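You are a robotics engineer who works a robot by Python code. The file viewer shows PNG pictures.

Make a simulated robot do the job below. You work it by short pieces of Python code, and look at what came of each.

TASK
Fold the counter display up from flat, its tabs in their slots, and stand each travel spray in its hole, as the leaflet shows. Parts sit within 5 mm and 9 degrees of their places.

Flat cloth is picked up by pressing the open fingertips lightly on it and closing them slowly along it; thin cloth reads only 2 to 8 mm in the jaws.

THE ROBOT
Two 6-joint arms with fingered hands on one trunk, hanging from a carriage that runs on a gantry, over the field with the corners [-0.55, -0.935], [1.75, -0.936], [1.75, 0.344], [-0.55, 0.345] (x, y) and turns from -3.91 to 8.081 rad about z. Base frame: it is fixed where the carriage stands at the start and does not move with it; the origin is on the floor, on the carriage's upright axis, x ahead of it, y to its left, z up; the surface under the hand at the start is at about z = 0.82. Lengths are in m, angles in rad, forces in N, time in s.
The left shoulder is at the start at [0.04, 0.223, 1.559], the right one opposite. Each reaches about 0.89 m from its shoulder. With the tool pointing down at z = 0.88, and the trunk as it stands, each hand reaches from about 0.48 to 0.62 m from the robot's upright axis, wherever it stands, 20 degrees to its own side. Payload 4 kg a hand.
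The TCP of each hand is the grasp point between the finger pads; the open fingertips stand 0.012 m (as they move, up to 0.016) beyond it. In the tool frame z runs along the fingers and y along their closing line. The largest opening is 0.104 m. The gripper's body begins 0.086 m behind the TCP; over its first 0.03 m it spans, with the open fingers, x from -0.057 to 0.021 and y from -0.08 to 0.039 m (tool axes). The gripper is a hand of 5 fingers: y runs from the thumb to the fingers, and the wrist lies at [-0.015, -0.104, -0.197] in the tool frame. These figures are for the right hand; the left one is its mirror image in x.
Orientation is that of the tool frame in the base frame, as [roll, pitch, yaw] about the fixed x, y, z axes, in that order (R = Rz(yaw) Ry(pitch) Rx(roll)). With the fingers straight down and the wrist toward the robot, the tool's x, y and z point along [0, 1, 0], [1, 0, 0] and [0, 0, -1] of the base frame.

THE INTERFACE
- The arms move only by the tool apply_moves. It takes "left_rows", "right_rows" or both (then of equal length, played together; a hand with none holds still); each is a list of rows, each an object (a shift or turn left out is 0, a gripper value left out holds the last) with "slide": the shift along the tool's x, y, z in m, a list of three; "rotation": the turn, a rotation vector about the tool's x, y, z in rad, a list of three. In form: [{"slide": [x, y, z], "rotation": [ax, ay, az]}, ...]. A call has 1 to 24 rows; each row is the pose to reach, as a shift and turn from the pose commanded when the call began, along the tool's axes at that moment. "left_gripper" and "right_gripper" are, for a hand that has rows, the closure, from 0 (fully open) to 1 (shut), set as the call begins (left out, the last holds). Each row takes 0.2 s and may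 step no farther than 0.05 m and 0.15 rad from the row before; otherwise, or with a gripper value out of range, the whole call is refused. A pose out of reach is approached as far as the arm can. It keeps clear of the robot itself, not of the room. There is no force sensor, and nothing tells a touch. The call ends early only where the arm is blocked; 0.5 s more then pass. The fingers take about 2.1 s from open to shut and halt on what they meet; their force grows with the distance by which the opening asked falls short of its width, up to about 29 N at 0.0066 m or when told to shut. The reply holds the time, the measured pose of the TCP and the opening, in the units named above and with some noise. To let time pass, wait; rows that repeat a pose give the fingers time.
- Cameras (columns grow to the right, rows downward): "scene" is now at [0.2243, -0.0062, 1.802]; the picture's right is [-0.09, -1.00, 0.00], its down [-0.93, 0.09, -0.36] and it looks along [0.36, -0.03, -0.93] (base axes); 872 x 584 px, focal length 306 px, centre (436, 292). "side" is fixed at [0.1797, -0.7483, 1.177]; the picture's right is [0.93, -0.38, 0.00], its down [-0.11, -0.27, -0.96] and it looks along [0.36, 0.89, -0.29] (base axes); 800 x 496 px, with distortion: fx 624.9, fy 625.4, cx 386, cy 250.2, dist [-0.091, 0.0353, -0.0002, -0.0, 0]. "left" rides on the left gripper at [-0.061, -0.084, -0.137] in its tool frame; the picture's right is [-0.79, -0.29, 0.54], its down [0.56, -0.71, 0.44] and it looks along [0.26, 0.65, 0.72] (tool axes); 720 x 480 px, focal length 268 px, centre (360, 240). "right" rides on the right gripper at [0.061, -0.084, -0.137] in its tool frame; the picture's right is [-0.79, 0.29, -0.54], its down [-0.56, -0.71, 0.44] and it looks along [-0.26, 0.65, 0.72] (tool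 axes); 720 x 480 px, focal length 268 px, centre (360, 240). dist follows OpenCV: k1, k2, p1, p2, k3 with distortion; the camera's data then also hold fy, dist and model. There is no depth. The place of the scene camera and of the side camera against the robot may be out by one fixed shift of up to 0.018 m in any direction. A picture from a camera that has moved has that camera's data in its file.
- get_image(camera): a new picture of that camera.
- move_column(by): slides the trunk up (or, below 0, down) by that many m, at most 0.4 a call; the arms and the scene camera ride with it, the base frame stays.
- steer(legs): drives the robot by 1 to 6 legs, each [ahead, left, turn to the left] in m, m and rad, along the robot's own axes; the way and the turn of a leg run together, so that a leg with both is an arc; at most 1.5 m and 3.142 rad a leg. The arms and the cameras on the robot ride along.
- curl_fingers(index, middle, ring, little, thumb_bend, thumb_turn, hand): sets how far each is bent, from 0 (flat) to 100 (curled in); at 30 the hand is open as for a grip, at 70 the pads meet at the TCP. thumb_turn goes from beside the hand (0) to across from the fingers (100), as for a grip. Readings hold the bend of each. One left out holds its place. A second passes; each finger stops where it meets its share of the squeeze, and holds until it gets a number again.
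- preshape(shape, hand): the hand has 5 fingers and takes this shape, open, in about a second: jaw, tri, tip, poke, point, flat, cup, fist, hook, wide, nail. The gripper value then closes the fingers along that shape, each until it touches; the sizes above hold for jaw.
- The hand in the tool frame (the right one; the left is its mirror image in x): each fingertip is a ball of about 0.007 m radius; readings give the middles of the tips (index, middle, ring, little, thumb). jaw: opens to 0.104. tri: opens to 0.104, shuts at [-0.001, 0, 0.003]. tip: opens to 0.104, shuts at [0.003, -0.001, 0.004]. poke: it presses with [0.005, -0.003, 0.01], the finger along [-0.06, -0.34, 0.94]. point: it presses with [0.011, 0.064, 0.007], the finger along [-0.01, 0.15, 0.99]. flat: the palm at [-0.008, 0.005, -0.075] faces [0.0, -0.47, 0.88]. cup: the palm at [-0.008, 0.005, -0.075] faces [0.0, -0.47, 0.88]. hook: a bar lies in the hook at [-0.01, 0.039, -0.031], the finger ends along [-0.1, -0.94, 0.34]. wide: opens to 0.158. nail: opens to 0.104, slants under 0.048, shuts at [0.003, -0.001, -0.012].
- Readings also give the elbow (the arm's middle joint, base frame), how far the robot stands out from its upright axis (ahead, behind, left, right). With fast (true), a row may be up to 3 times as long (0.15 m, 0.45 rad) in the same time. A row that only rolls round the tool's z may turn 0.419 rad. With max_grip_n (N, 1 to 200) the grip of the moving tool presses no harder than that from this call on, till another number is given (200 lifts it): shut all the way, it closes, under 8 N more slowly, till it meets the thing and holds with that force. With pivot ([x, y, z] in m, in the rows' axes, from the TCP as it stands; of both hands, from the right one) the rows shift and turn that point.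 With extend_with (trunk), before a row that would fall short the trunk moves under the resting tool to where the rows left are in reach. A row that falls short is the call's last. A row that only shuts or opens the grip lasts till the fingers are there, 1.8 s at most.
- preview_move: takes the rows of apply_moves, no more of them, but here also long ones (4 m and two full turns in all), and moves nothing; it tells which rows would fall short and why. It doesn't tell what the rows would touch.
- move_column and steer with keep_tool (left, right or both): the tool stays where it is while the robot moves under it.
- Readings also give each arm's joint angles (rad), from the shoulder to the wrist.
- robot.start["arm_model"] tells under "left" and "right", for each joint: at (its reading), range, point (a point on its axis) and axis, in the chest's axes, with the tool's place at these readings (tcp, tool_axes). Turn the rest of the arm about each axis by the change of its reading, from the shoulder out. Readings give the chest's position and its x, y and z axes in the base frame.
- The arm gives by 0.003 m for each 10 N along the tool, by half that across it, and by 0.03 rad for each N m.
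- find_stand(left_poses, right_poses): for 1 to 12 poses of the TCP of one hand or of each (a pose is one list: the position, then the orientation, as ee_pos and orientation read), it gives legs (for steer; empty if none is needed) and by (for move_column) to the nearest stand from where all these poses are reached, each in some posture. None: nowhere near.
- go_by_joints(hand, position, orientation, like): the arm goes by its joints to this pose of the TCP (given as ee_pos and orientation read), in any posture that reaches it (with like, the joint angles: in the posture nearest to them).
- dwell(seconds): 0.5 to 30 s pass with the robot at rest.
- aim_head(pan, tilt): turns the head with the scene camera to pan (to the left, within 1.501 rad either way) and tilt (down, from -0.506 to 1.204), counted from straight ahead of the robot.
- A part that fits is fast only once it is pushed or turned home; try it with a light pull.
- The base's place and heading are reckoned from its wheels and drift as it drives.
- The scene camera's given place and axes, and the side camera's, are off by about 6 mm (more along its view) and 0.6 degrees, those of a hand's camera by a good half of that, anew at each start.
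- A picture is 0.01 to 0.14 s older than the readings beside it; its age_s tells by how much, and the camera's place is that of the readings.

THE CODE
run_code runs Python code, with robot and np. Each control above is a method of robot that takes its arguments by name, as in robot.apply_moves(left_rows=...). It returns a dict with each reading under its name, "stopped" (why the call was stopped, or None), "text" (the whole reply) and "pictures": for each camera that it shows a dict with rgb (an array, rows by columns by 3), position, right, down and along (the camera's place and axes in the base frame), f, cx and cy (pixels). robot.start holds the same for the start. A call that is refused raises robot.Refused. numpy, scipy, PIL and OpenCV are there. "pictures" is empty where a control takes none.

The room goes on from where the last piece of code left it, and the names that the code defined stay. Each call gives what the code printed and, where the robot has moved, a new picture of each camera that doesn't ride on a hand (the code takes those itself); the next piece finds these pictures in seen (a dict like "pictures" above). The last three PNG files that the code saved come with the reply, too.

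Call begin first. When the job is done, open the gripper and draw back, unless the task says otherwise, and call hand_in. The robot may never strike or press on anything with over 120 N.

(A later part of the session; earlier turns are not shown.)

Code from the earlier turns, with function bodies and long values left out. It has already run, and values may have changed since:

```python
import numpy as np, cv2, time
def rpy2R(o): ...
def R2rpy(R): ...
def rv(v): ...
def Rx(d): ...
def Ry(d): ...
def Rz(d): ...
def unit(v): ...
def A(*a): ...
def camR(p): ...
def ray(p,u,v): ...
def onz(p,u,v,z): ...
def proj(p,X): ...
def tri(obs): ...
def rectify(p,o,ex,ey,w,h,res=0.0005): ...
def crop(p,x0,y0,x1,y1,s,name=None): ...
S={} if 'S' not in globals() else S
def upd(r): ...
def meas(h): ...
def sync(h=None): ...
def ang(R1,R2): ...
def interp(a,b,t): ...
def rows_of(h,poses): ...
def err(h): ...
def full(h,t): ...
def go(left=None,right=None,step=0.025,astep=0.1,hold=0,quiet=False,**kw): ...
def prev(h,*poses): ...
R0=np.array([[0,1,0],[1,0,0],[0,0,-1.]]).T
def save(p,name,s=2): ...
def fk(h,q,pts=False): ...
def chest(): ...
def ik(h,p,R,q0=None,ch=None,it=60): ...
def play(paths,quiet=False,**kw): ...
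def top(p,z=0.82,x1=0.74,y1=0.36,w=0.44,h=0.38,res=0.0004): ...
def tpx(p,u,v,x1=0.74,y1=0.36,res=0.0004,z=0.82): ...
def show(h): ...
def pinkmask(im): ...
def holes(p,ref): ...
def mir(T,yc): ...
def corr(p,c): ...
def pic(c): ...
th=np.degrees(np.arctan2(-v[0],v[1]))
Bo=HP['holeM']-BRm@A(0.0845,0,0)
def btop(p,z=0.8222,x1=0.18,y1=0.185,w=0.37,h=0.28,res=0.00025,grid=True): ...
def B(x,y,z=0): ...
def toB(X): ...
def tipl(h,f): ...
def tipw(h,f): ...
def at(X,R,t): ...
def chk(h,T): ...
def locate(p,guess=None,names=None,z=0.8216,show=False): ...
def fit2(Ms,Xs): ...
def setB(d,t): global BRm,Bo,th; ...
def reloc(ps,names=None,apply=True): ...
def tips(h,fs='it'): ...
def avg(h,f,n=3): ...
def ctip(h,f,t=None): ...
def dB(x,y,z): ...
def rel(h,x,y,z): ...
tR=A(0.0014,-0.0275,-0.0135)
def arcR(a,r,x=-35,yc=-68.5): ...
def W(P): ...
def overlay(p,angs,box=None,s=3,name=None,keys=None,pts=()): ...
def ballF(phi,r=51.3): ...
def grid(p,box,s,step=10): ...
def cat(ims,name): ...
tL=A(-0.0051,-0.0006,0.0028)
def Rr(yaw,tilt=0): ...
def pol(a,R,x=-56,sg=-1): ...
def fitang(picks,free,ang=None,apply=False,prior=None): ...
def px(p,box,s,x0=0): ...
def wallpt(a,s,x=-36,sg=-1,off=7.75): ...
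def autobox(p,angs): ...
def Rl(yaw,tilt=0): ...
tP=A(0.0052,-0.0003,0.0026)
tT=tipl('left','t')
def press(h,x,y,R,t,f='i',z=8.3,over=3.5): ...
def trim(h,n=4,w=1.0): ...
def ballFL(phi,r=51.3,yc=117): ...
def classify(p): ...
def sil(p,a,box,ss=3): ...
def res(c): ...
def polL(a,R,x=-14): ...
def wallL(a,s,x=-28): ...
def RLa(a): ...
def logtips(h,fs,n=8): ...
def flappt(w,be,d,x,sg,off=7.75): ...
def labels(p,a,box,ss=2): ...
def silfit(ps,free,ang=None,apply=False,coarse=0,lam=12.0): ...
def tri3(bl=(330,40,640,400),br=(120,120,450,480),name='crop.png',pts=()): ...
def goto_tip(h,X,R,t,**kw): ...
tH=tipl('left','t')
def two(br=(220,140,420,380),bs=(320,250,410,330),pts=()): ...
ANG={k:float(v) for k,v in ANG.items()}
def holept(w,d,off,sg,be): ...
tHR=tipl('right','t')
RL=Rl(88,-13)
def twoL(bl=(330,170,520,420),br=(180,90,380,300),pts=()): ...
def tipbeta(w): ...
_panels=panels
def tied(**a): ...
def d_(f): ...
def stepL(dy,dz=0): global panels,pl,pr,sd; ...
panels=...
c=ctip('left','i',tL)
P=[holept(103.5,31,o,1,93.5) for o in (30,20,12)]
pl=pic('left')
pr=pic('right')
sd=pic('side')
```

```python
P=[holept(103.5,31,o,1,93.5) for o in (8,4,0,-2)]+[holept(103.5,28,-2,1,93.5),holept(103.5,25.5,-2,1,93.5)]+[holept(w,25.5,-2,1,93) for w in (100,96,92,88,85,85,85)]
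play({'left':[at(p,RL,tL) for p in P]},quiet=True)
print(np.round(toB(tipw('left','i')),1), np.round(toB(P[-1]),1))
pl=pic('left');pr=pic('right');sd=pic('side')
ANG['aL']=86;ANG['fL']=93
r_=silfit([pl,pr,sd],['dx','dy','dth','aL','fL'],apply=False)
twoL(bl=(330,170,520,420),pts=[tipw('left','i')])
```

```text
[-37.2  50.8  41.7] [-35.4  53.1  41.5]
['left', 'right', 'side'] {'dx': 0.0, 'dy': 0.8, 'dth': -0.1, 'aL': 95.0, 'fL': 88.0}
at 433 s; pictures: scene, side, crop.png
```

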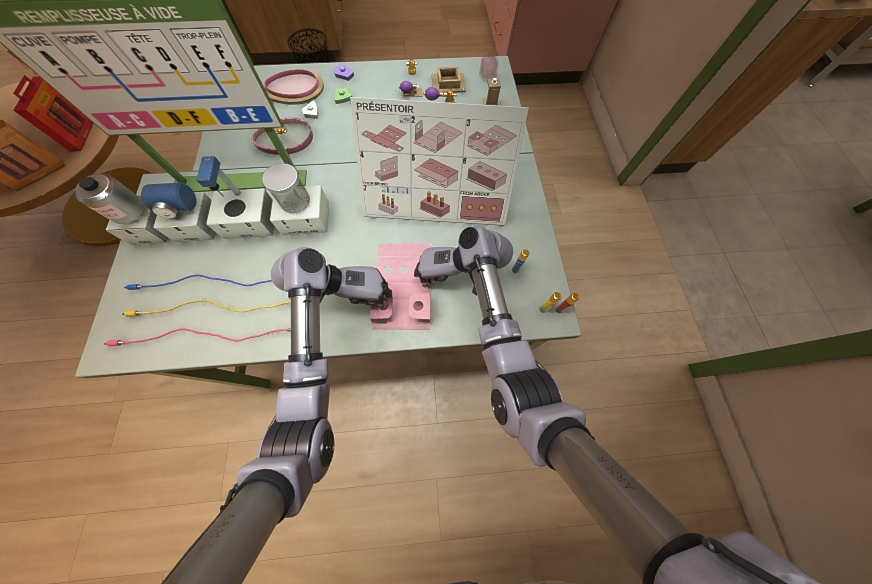

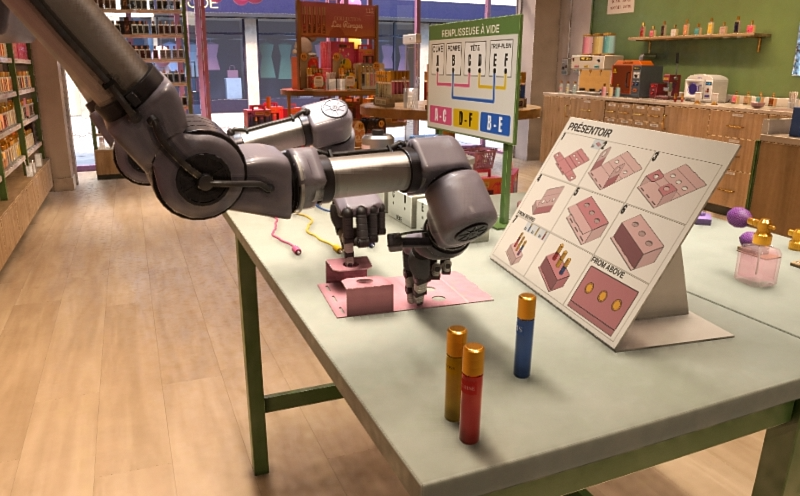

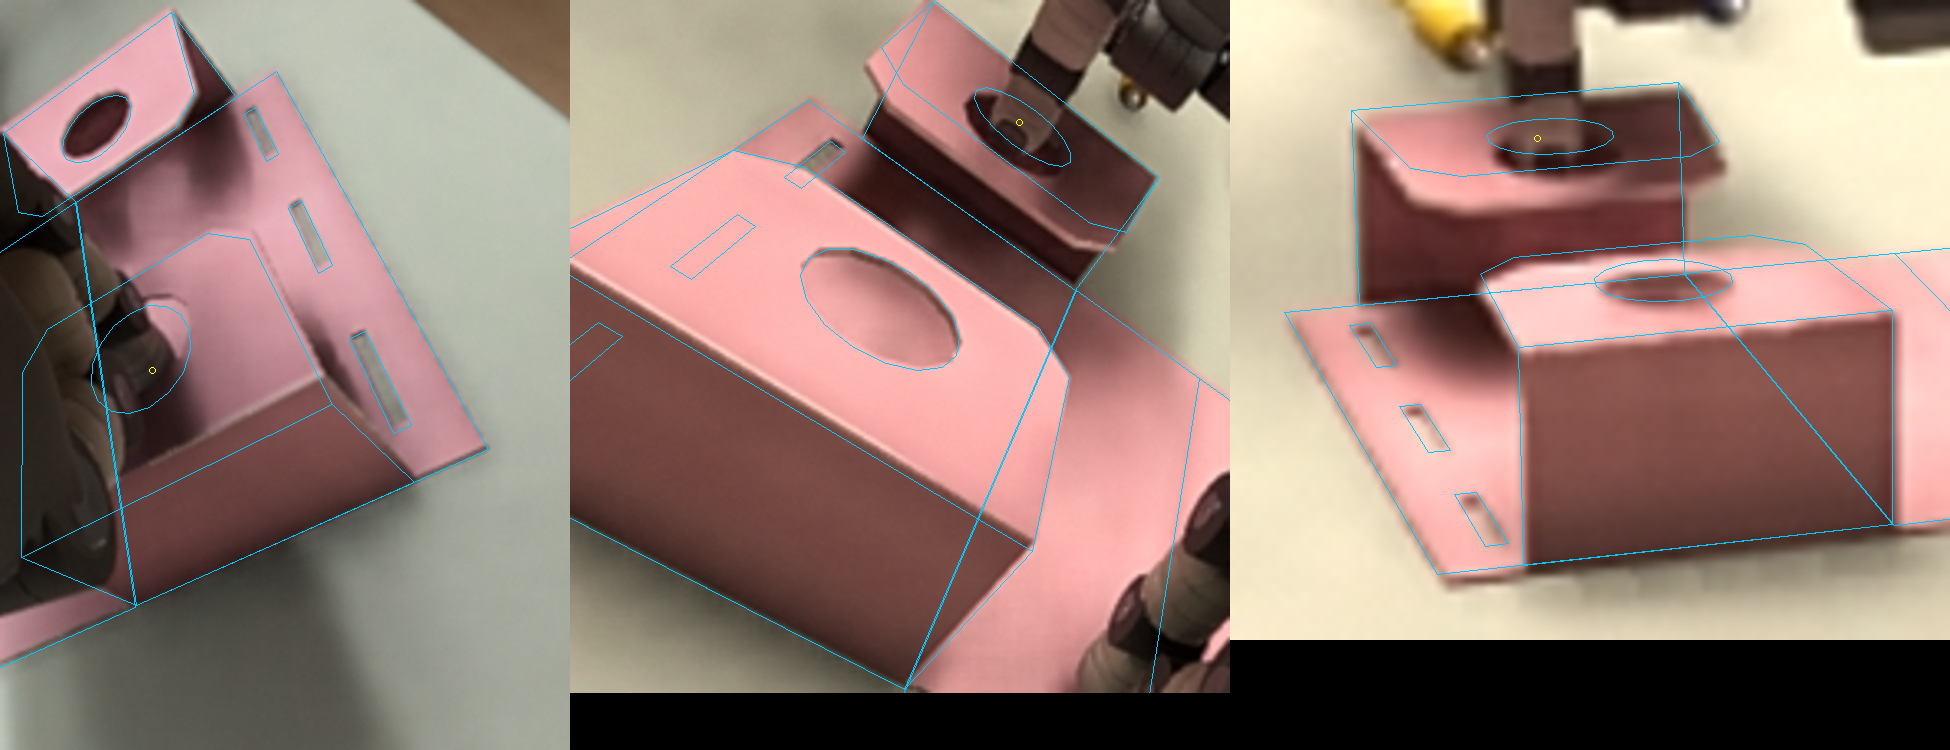

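```python
Pn=panels(aR=90,fR=90,aL=90,fL=90,b=0,t=0,f=0)
for k,v in Pn.items():
    v=np.array(v)
    print(k, v.shape, np.round(v[:8],1).tolist() if len(v)<=16 else np.round(v.mean(0),1))
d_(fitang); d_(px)
```

```text
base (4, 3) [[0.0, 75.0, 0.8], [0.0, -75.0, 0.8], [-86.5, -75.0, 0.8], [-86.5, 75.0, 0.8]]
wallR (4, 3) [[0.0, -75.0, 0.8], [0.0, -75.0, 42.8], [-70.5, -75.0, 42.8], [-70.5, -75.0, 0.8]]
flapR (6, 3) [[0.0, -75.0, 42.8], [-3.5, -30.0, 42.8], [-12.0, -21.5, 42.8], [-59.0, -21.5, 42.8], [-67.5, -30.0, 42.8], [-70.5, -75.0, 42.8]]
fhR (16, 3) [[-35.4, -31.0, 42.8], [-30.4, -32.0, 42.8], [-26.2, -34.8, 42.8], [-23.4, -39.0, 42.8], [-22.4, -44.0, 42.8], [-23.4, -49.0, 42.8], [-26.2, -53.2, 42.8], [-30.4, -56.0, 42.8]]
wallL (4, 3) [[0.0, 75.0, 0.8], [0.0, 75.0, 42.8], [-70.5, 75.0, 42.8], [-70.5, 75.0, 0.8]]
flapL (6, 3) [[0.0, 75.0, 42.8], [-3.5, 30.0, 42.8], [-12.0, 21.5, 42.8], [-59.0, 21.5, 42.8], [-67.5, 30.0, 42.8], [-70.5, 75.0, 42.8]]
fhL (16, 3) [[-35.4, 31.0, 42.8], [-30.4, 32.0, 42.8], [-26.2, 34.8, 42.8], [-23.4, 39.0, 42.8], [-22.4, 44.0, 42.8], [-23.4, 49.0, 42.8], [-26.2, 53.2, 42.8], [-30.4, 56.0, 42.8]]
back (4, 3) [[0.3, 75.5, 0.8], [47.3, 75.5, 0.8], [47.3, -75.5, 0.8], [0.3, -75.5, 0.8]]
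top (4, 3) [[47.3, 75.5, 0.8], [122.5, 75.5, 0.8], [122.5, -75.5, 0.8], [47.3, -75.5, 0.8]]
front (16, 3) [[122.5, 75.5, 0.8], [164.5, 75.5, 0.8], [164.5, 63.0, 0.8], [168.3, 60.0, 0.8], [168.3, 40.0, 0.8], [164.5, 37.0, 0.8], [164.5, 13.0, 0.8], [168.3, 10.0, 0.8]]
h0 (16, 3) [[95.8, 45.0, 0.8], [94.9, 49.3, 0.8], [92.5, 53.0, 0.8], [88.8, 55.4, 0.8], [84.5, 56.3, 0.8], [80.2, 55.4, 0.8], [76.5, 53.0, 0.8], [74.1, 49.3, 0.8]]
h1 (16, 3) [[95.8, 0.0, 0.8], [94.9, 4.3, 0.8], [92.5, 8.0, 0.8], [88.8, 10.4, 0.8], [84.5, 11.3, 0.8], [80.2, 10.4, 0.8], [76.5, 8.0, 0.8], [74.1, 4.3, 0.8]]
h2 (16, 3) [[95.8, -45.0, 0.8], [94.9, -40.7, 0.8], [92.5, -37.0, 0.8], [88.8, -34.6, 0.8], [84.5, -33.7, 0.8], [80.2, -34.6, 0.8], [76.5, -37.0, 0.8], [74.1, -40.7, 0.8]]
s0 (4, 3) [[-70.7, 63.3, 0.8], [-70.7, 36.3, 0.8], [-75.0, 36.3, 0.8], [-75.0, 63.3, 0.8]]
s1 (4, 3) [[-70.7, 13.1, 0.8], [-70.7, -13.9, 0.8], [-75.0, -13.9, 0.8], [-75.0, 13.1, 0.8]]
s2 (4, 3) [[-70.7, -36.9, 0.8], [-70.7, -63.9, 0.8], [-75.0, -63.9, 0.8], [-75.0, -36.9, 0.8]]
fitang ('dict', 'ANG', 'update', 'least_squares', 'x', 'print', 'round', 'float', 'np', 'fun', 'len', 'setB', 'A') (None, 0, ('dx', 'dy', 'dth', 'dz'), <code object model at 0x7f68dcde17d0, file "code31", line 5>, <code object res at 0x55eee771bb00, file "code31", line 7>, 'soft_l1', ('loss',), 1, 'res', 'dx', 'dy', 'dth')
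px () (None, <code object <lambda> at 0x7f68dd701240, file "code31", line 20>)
at 433 s; pictures: none, as the robot has not moved
```

```python
fl=px(pl,(330,170,520,420),3,0); fr=px(pr,(180,90,380,300),3.3,570); fs=px(sd,(310,245,400,325),8,1230)
picks=[fl('wallL',2,319,373),fl('wallL',3,414,478),fl('base',3,488,448),fl('flapL',4,260,232),fl('base',2,277,72),
 fr('wallL',1,1155,178),fr('flapL',2,1075,246),fr('flapL',3,866,68) if False else fr('wallL',0,1077,288),
 fs('wallL',2,1352,112),fs('wallL',1,1680,86),fs('flapL',3,1468,214),fs('flapL',1,1727,168)]
r_=fitang(picks,['aL','fL','dx','dy'],apply=False)
```

```text
{'aL': 93.3, 'fL': 90.7, 'dx': -0.3, 'dy': -0.5} res [ 1.4  1.3  0.4  0.5  0.3 -0.4 -2.5 -0.2 -0.1 -0.5  0.2  2.  -0.7  0.9 -0.9  0.9  0.5  0.8  0.6  0.6 -0.2 -0.8 -0.2  0.1]
at 433 s; pictures: none, as the robot has not moved
```

```python
P=[holept(w,19.7,-0.5,1,91) for w in (91,88,85,82,81,81,81)]
play({'left':[at(p,RL,tL) for p in P]},quiet=True)
print(np.round(toB(tipw('left','i')),1), np.round(toB(P[-1]),1))
pl=pic('left');pr=pic('right');sd=pic('side')
ANG['aL']=81;ANG['fL']=91
twoL(bl=(330,170,520,420),br=(180,70,380,280),pts=[tipw('left','i')])
```

```text
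[-35.6  59.9  44.5] [-35.4  62.   44.5]
at 438 s; pictures: scene, side, crop.png
```

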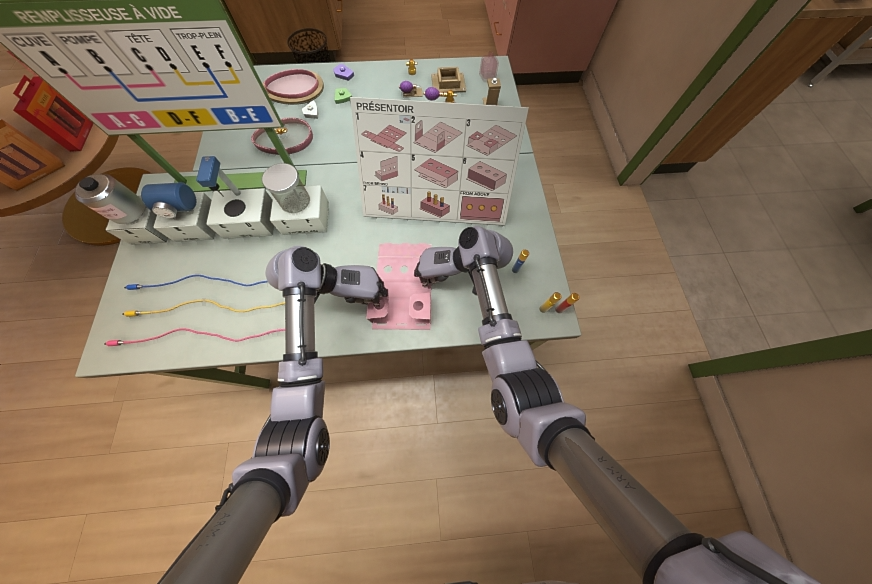

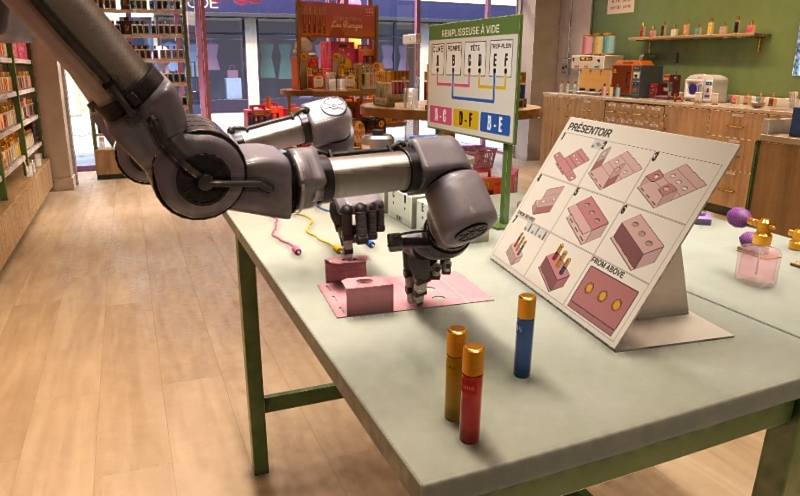

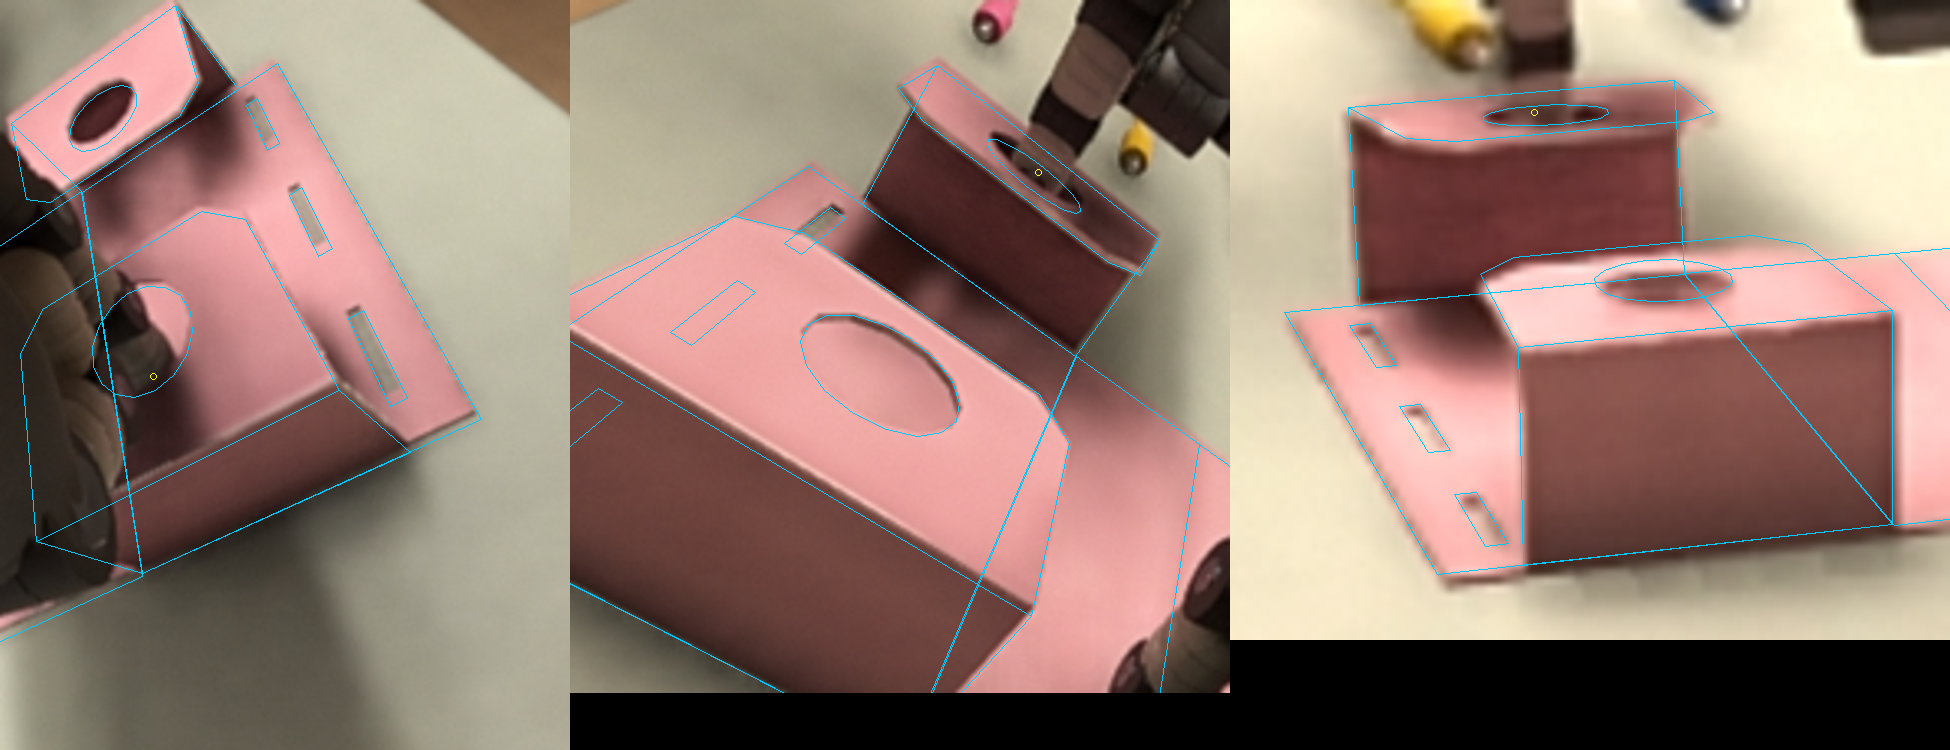

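```python
P=[holept(w,19.7,-0.5,1,91) for w in (79,77,77,77)]+[holept(w,d,-0.5,1,91) for w,d in ((82,21),(87,24),(90,27),(90,29))]+[holept(90,29,o,1,91) for o in (5,12,22,35,45,45)]
play({'left':[at(p,RL,tL) for p in P]},quiet=True)
pl=pic('left');pr=pic('right');sd=pic('side')
ANG['aL']=90;ANG['fL']=91
r_=silfit([pl,pr,sd],['dx','dy','dth','aL','fL'],apply=False)
twoL(bl=(330,130,520,380),br=(180,70,380,280))
```

```text
['left', 'right', 'side'] {'dx': 0.5, 'dy': 1.0, 'dth': -0.6, 'aL': 85.0, 'fL': 98.0}
at 445 s; pictures: scene, side, crop.png
```

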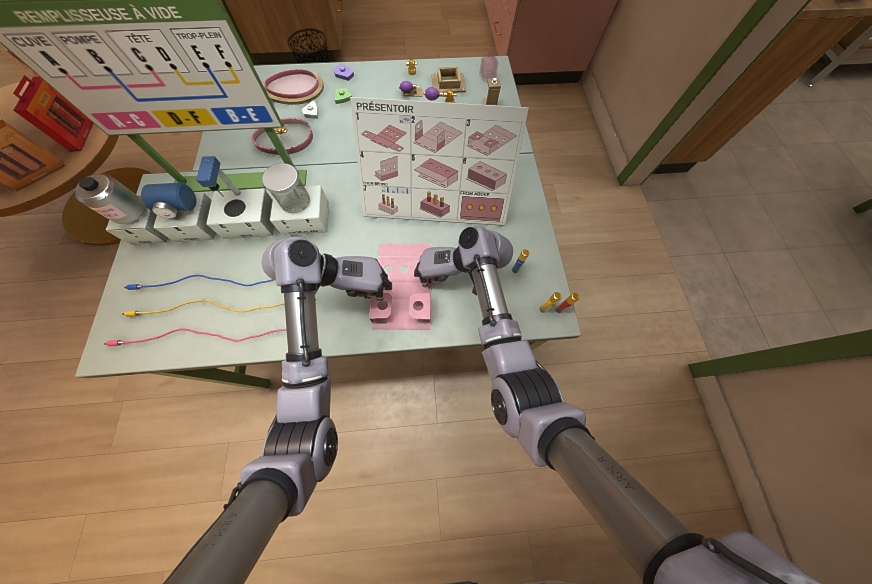

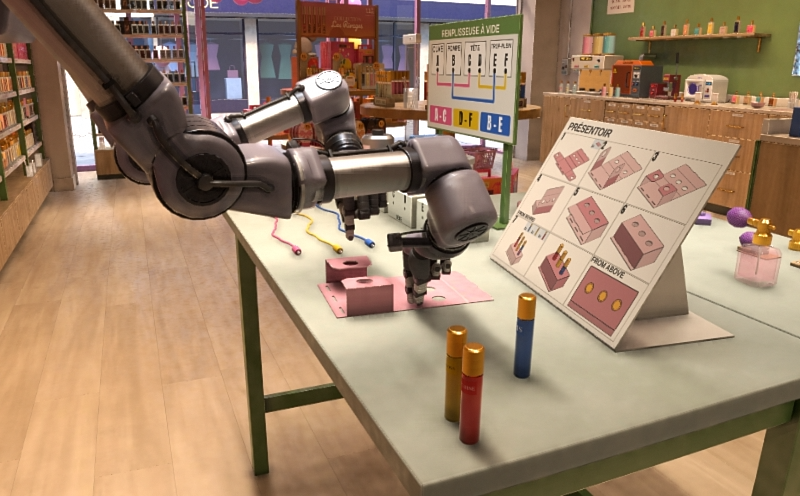

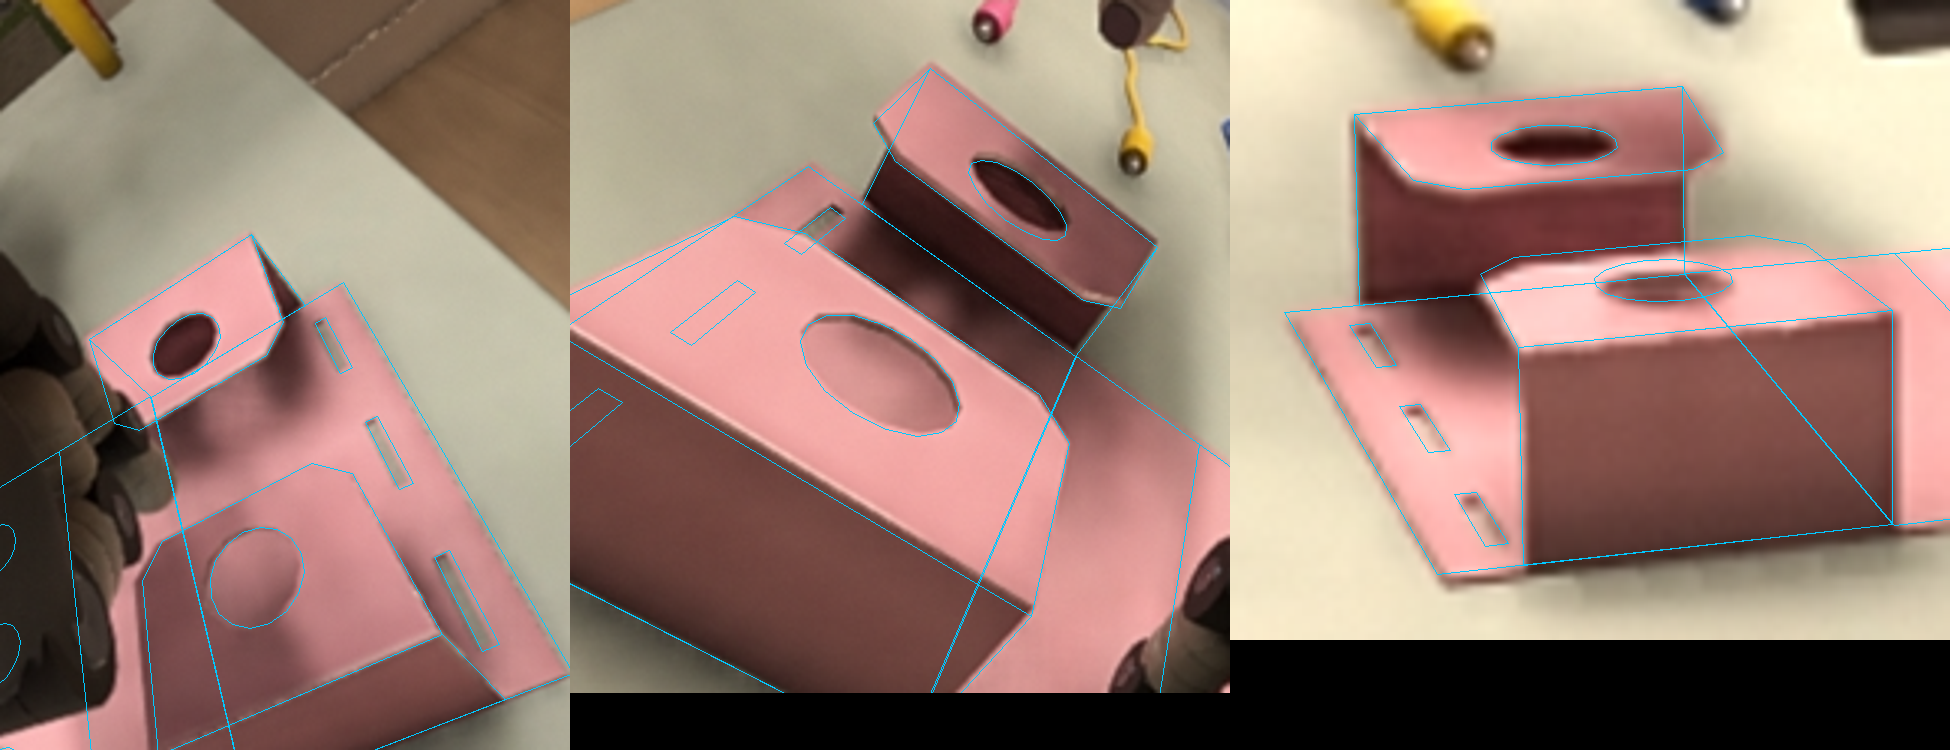

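```python
go(right=rel('right',0,0,12),step=0.004,quiet=True)
go(right=rel('right',0,-20,110),left=rel('left',0,20,45),quiet=True)
print(np.round(Rl(30,-10)-Rz(th-30)@R0@Rx(-10),3).max(), np.round(Rl(30,-10)-Rz(th-30)@R0@Rx(10),3).max(), np.round(Rr(30,-10)-Rz(th+30)@R0@Rx(10),3).max(),np.round(Rr(30,-10)-Rz(th+30)@R0@Rx(-10),3).max())
print(chest(), meas('left')[0], meas('right')[0])
print(tL,tP,tHR,tH,tR,tT)
print({k:(v if not hasattr(v,'__len__') or len(v)<8 else '..') for k,v in S.items() if k not in ('pictures','text')})
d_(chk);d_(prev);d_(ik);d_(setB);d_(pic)
```

```text
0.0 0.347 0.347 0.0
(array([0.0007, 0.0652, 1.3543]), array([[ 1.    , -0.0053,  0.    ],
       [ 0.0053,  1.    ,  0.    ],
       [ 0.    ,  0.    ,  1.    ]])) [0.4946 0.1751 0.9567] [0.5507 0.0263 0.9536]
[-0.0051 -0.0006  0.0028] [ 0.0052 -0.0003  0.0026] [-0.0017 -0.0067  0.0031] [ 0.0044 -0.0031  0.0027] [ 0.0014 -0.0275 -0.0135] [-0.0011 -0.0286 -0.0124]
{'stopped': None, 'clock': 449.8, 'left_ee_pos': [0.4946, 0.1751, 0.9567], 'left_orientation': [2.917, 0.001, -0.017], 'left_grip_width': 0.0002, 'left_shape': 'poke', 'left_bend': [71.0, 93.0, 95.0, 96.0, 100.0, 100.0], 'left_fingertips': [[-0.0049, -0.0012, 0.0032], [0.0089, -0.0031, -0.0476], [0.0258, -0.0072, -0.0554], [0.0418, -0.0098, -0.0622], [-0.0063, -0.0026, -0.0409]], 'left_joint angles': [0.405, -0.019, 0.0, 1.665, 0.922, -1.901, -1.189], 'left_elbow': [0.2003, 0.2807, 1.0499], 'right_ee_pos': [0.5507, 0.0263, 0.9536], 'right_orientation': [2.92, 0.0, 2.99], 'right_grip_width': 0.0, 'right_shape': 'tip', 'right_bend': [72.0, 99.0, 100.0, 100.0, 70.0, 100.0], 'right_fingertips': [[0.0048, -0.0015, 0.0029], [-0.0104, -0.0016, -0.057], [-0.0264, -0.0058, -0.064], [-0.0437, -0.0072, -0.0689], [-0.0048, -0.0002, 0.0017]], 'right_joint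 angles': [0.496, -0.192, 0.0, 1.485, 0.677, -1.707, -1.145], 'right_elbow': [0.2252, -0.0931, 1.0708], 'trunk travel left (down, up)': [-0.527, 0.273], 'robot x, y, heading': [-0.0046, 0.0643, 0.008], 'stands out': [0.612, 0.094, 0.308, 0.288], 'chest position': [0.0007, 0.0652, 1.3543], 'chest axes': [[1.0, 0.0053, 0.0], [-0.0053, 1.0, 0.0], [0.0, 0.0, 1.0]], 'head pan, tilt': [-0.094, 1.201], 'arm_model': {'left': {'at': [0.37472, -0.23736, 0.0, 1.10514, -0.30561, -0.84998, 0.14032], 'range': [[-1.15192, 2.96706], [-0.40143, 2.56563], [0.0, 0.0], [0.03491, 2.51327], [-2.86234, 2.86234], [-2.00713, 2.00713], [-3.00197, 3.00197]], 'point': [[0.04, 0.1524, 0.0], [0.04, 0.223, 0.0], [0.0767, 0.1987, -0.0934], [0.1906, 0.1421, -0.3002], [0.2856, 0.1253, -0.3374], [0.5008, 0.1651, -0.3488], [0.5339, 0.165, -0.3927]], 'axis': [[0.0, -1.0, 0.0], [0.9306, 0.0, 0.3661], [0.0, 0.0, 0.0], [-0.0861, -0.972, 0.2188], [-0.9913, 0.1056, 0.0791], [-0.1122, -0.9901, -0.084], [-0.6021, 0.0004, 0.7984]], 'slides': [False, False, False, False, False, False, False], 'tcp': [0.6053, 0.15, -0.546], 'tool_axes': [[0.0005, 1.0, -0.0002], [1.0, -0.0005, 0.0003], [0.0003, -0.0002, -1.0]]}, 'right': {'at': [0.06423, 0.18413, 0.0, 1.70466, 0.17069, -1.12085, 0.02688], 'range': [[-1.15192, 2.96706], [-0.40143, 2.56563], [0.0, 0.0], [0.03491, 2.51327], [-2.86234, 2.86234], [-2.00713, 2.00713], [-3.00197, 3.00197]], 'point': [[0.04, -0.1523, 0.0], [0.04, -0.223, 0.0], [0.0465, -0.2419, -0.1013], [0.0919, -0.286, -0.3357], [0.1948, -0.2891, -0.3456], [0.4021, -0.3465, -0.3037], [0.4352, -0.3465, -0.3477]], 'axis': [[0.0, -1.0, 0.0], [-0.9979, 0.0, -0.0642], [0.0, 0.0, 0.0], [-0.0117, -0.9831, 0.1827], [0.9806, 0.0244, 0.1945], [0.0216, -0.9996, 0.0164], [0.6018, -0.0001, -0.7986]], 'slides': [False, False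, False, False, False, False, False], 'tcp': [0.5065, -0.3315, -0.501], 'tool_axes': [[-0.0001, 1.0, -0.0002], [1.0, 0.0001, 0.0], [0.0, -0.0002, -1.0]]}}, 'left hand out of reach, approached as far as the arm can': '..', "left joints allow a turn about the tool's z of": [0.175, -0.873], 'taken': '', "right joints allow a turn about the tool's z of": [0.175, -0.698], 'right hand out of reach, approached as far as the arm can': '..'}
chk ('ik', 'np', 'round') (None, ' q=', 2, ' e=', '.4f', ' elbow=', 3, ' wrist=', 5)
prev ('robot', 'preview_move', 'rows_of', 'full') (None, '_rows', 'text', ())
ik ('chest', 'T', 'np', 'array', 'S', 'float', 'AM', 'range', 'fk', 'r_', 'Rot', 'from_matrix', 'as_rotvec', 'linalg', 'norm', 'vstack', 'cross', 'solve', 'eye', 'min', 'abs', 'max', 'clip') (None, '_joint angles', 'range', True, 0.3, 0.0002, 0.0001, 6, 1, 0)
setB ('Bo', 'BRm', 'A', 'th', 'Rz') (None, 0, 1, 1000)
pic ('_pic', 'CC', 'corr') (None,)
at 450 s; pictures: scene, side
```

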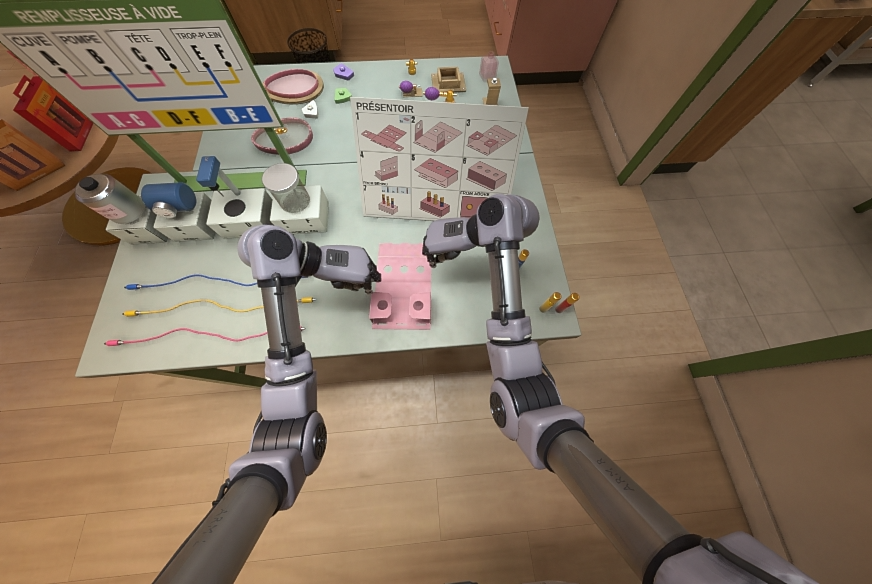

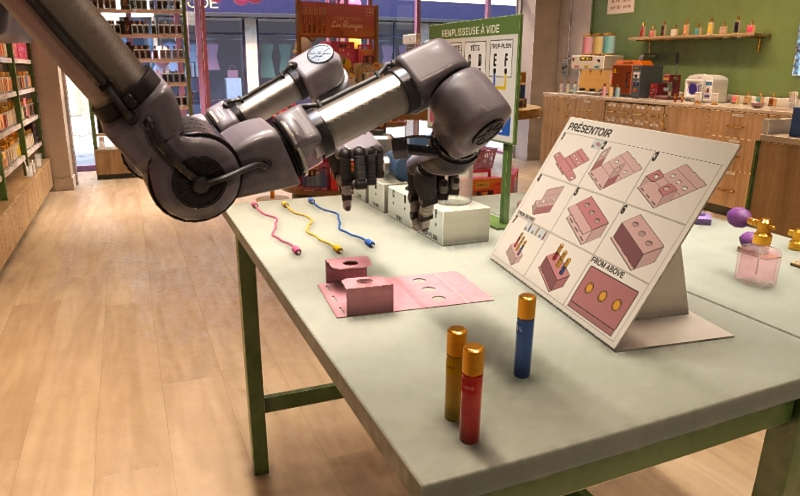

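```python
upd(robot.steer(legs=[[0,-0.10,-0.005]])); sync()
print(chest()[0], meas('left')[0], meas('right')[0])
upd(robot.preshape(shape='tri',hand='left')); 
Tg=(B(-35.25,52,110),Rl(0,0))
print(chk('left',Tg)); print(chk('left',(B(-35.25,52,40),Rl(0,0))))
print(prev('left',Tg))
show('left')
```

```text
[ 0.0004 -0.0345  1.3527] [0.4952 0.0753 0.9574] [ 0.5511 -0.0734  0.9536]
left q=[ 0.09 -0.24  0.    1.95 -0.15 -1.4  -0.18] e=0.0000 elbow=[0.1  0.11 1.02] wrist=[0.39 0.19 1.13]
left q=[ 0.03 -0.2   0.    1.79 -0.12 -1.18 -0.15] e=0.0000 elbow=[0.08 0.12 1.02] wrist=[0.39 0.19 1.06]
left hand would fall short: row 1 (row 1: the arm would meet the robot's body; short by 0.007 m and 0.105 rad; the last pose is in reach with the trunk moved by 0.05 m; with extend_with the robot looks for a place from which the rows are in reach)
left fingertips at the last pose, as now bent (base frame): [[0.546, 0.149, 0.928], [0.549, 0.17, 0.927], [0.485, 0.191, 0.986], [0.484, 0.208, 0.993], [0.431, 0.17, 0.928]]
left tri [32.0, 33.0, 95.0, 96.0, 36.0, 98.0] 0.0943 [[-11.5, 55.4, 3.7], [10.4, 55.1, 3.9], [25.8, -7.2, -55.4], [41.8, -9.8, -62.2], [0.0, -55.7, 2.4]]
at 454 s; pictures: scene, side
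```

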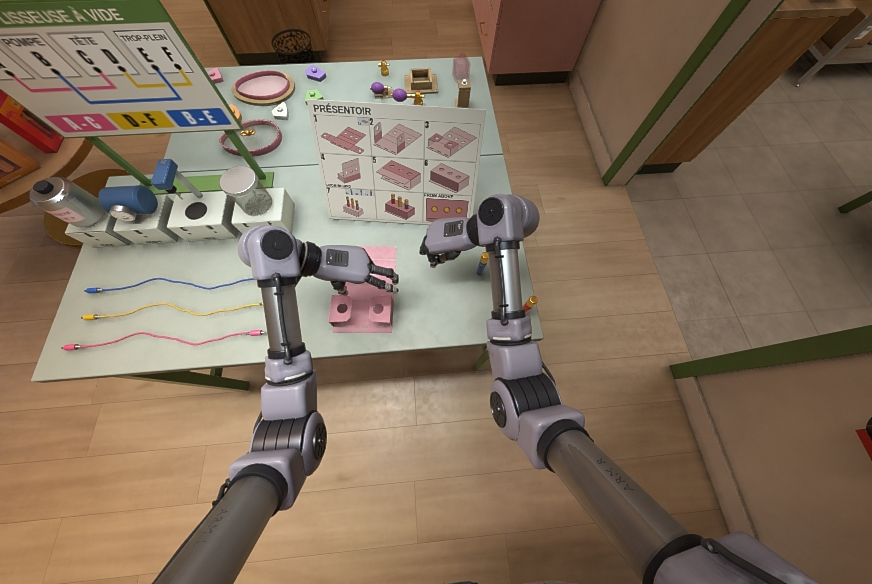

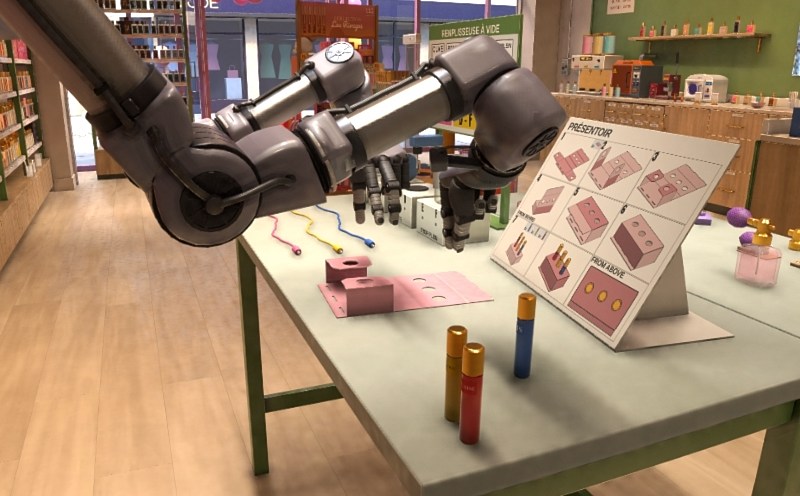

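```python
upd(robot.move_column(by=0.06)); upd(robot.steer(legs=[[0,-0.02,0]])); sync()
print(chest()[0])
Bo0=Bo.copy(); th0=th
G0=B(-35.25,52,40)
def gpose(s):
    t_=th0+(-90-th0)*s
    c0=Bo0+Rz(th0)@A(-0.035,0,0); c1=A(0.50,0.13,Bo0[2])+Rz(-90)@A(-0.035,0,0)
    c=c0+(c1-c0)*s
    return (c+Rz(t_)@A(-0.00025,0.052,0.040), Rz(t_)@R0)
print(prev('left',Tg,gpose(0),gpose(0.25),gpose(0.5),gpose(0.75),gpose(1),(gpose(1)[0]+A(0,0,0.08),gpose(1)[1])))
for s in (0,0.5,1): chk('left',gpose(s))
```

```text
[ 0.0003 -0.0544  1.4134]
every row is in reach
left fingertips at the last pose, as now bent (base frame): [[0.541, 0.108, 0.94], [0.562, 0.107, 0.94], [0.578, 0.173, 0.998], [0.594, 0.176, 1.005], [0.552, 0.225, 0.941]]
at 460 s; pictures: scene, side
```

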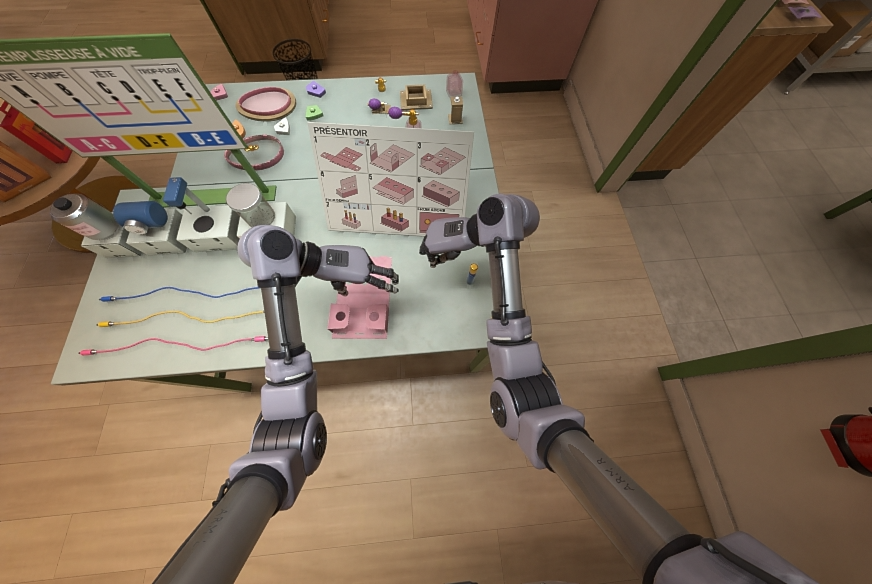

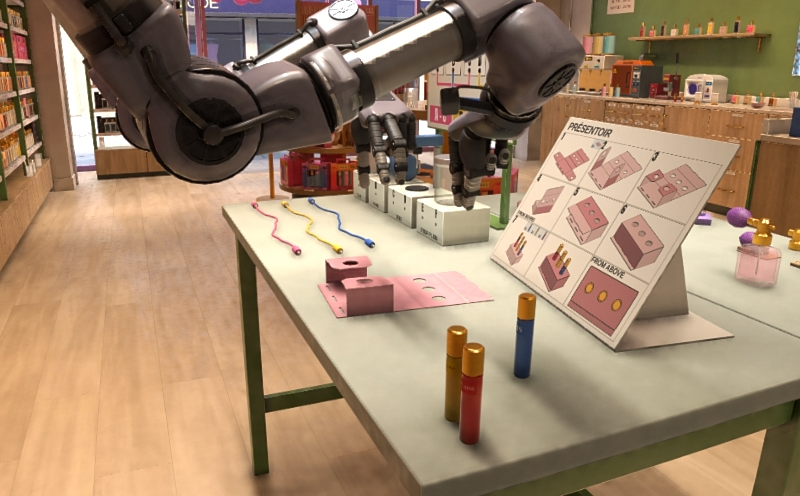

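```python
go(left=(B(-35.25,52,80),Rl(0,0)),quiet=True,hold=1,left_gripper=0.1)
pl=pic('left');pr=pic('right');sd=pic('side')
show('left')
r_=silfit([pl,pr],['dx','dy','dth'],apply=False)
r_=silfit([sd],['dx','dy','dth'],apply=False)
cat([overlay(pl,ANG,box=(200,60,600,420),s=2.2),overlay(pr,ANG,box=(150,40,450,340),s=2.6)],'crop.png')
```

```text
left tri [34.0, 34.0, 95.0, 96.0, 34.0, 98.0] 0.0931 [[-9.7, 53.5, 4.4], [10.3, 53.3, 4.5], [25.8, -7.2, -55.4], [42.0, -9.7, -61.4], [0.2, -54.6, 2.9]]
['left', 'right'] {'dx': -0.2, 'dy': 1.2, 'dth': 0.1}
['side'] {'dx': -0.8, 'dy': -4.5, 'dth': 0.0}
at 467 s; pictures: scene, side, crop.png
```

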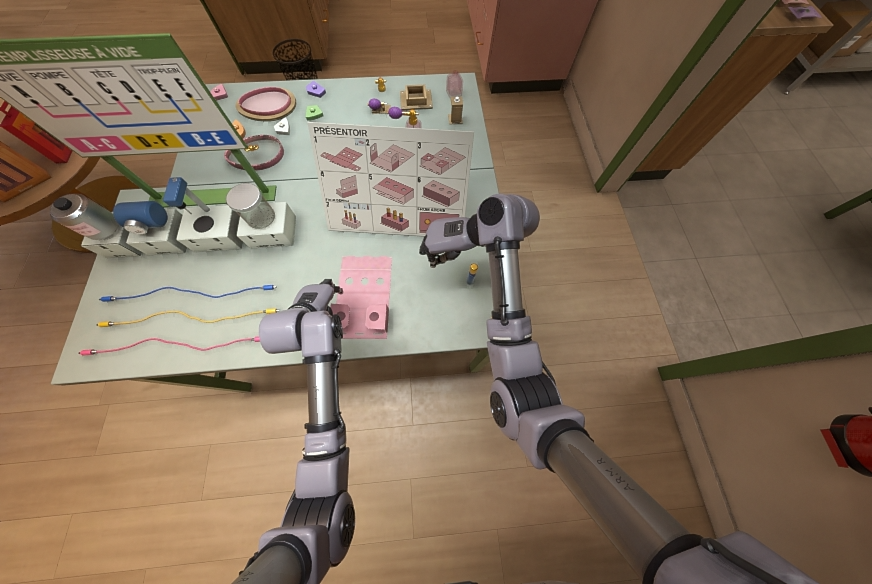

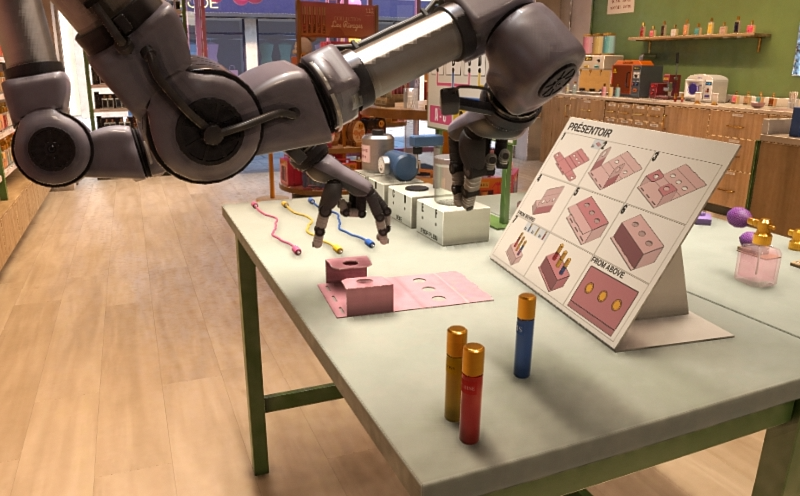

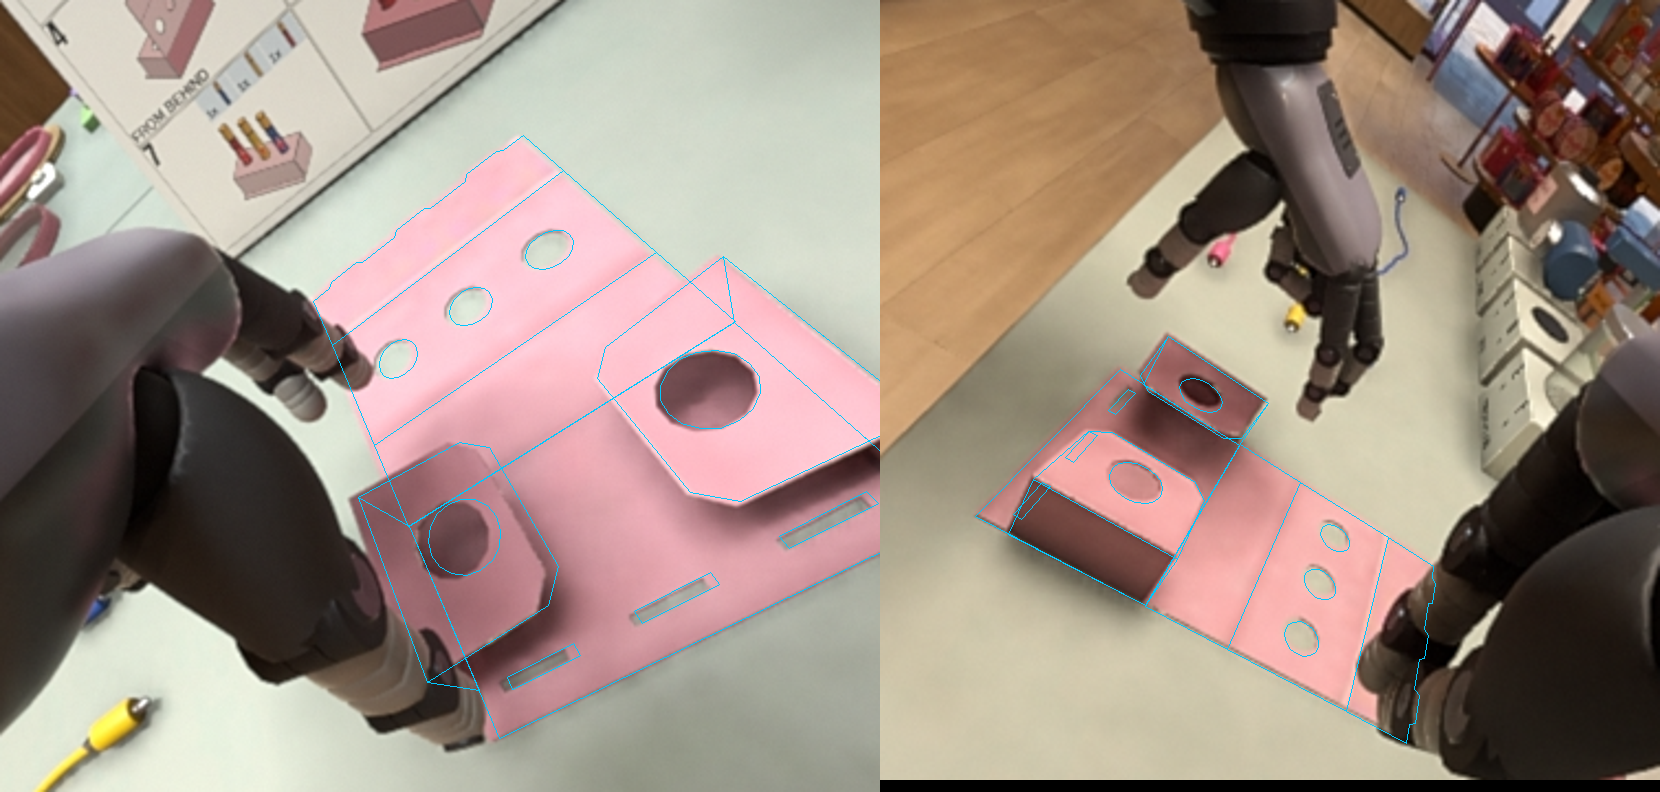

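```python
setB((0,1.2),0) if False else None
Bo[:]=B(-0.2,1.2,0); Bo0=Bo.copy()
go(left=gpose(0),step=0.012,hold=1,quiet=True)
go(left=gpose(0),hold=8,quiet=True,left_gripper=1.0,max_grip_n=4)
show('left'); print([np.round(toB(tipw('left',f)),1) for f in 'imt'])
pl=pic('left');pr=pic('right');sd=pic('side')
cat([overlay(pl,ANG,box=(200,60,600,420),s=2.2),overlay(pr,ANG,box=(150,40,450,340),s=2.6)],'crop.png')
```

```text
left tri [48.0, 48.0, 100.0, 100.0, 46.0, 100.0] 0.0591 [[-8.2, 35.3, 4.3], [10.2, 35.1, 3.7], [27.4, -5.9, -62.5], [41.7, -8.8, -66.6], [0.1, -39.5, 3.2]]
[array([ 0.9, 43.9, 37.8]), array([ 0.7, 62.3, 38.4]), array([-73.9,  52.2,  38.9])]
at 476 s; pictures: scene, side, crop.png
```

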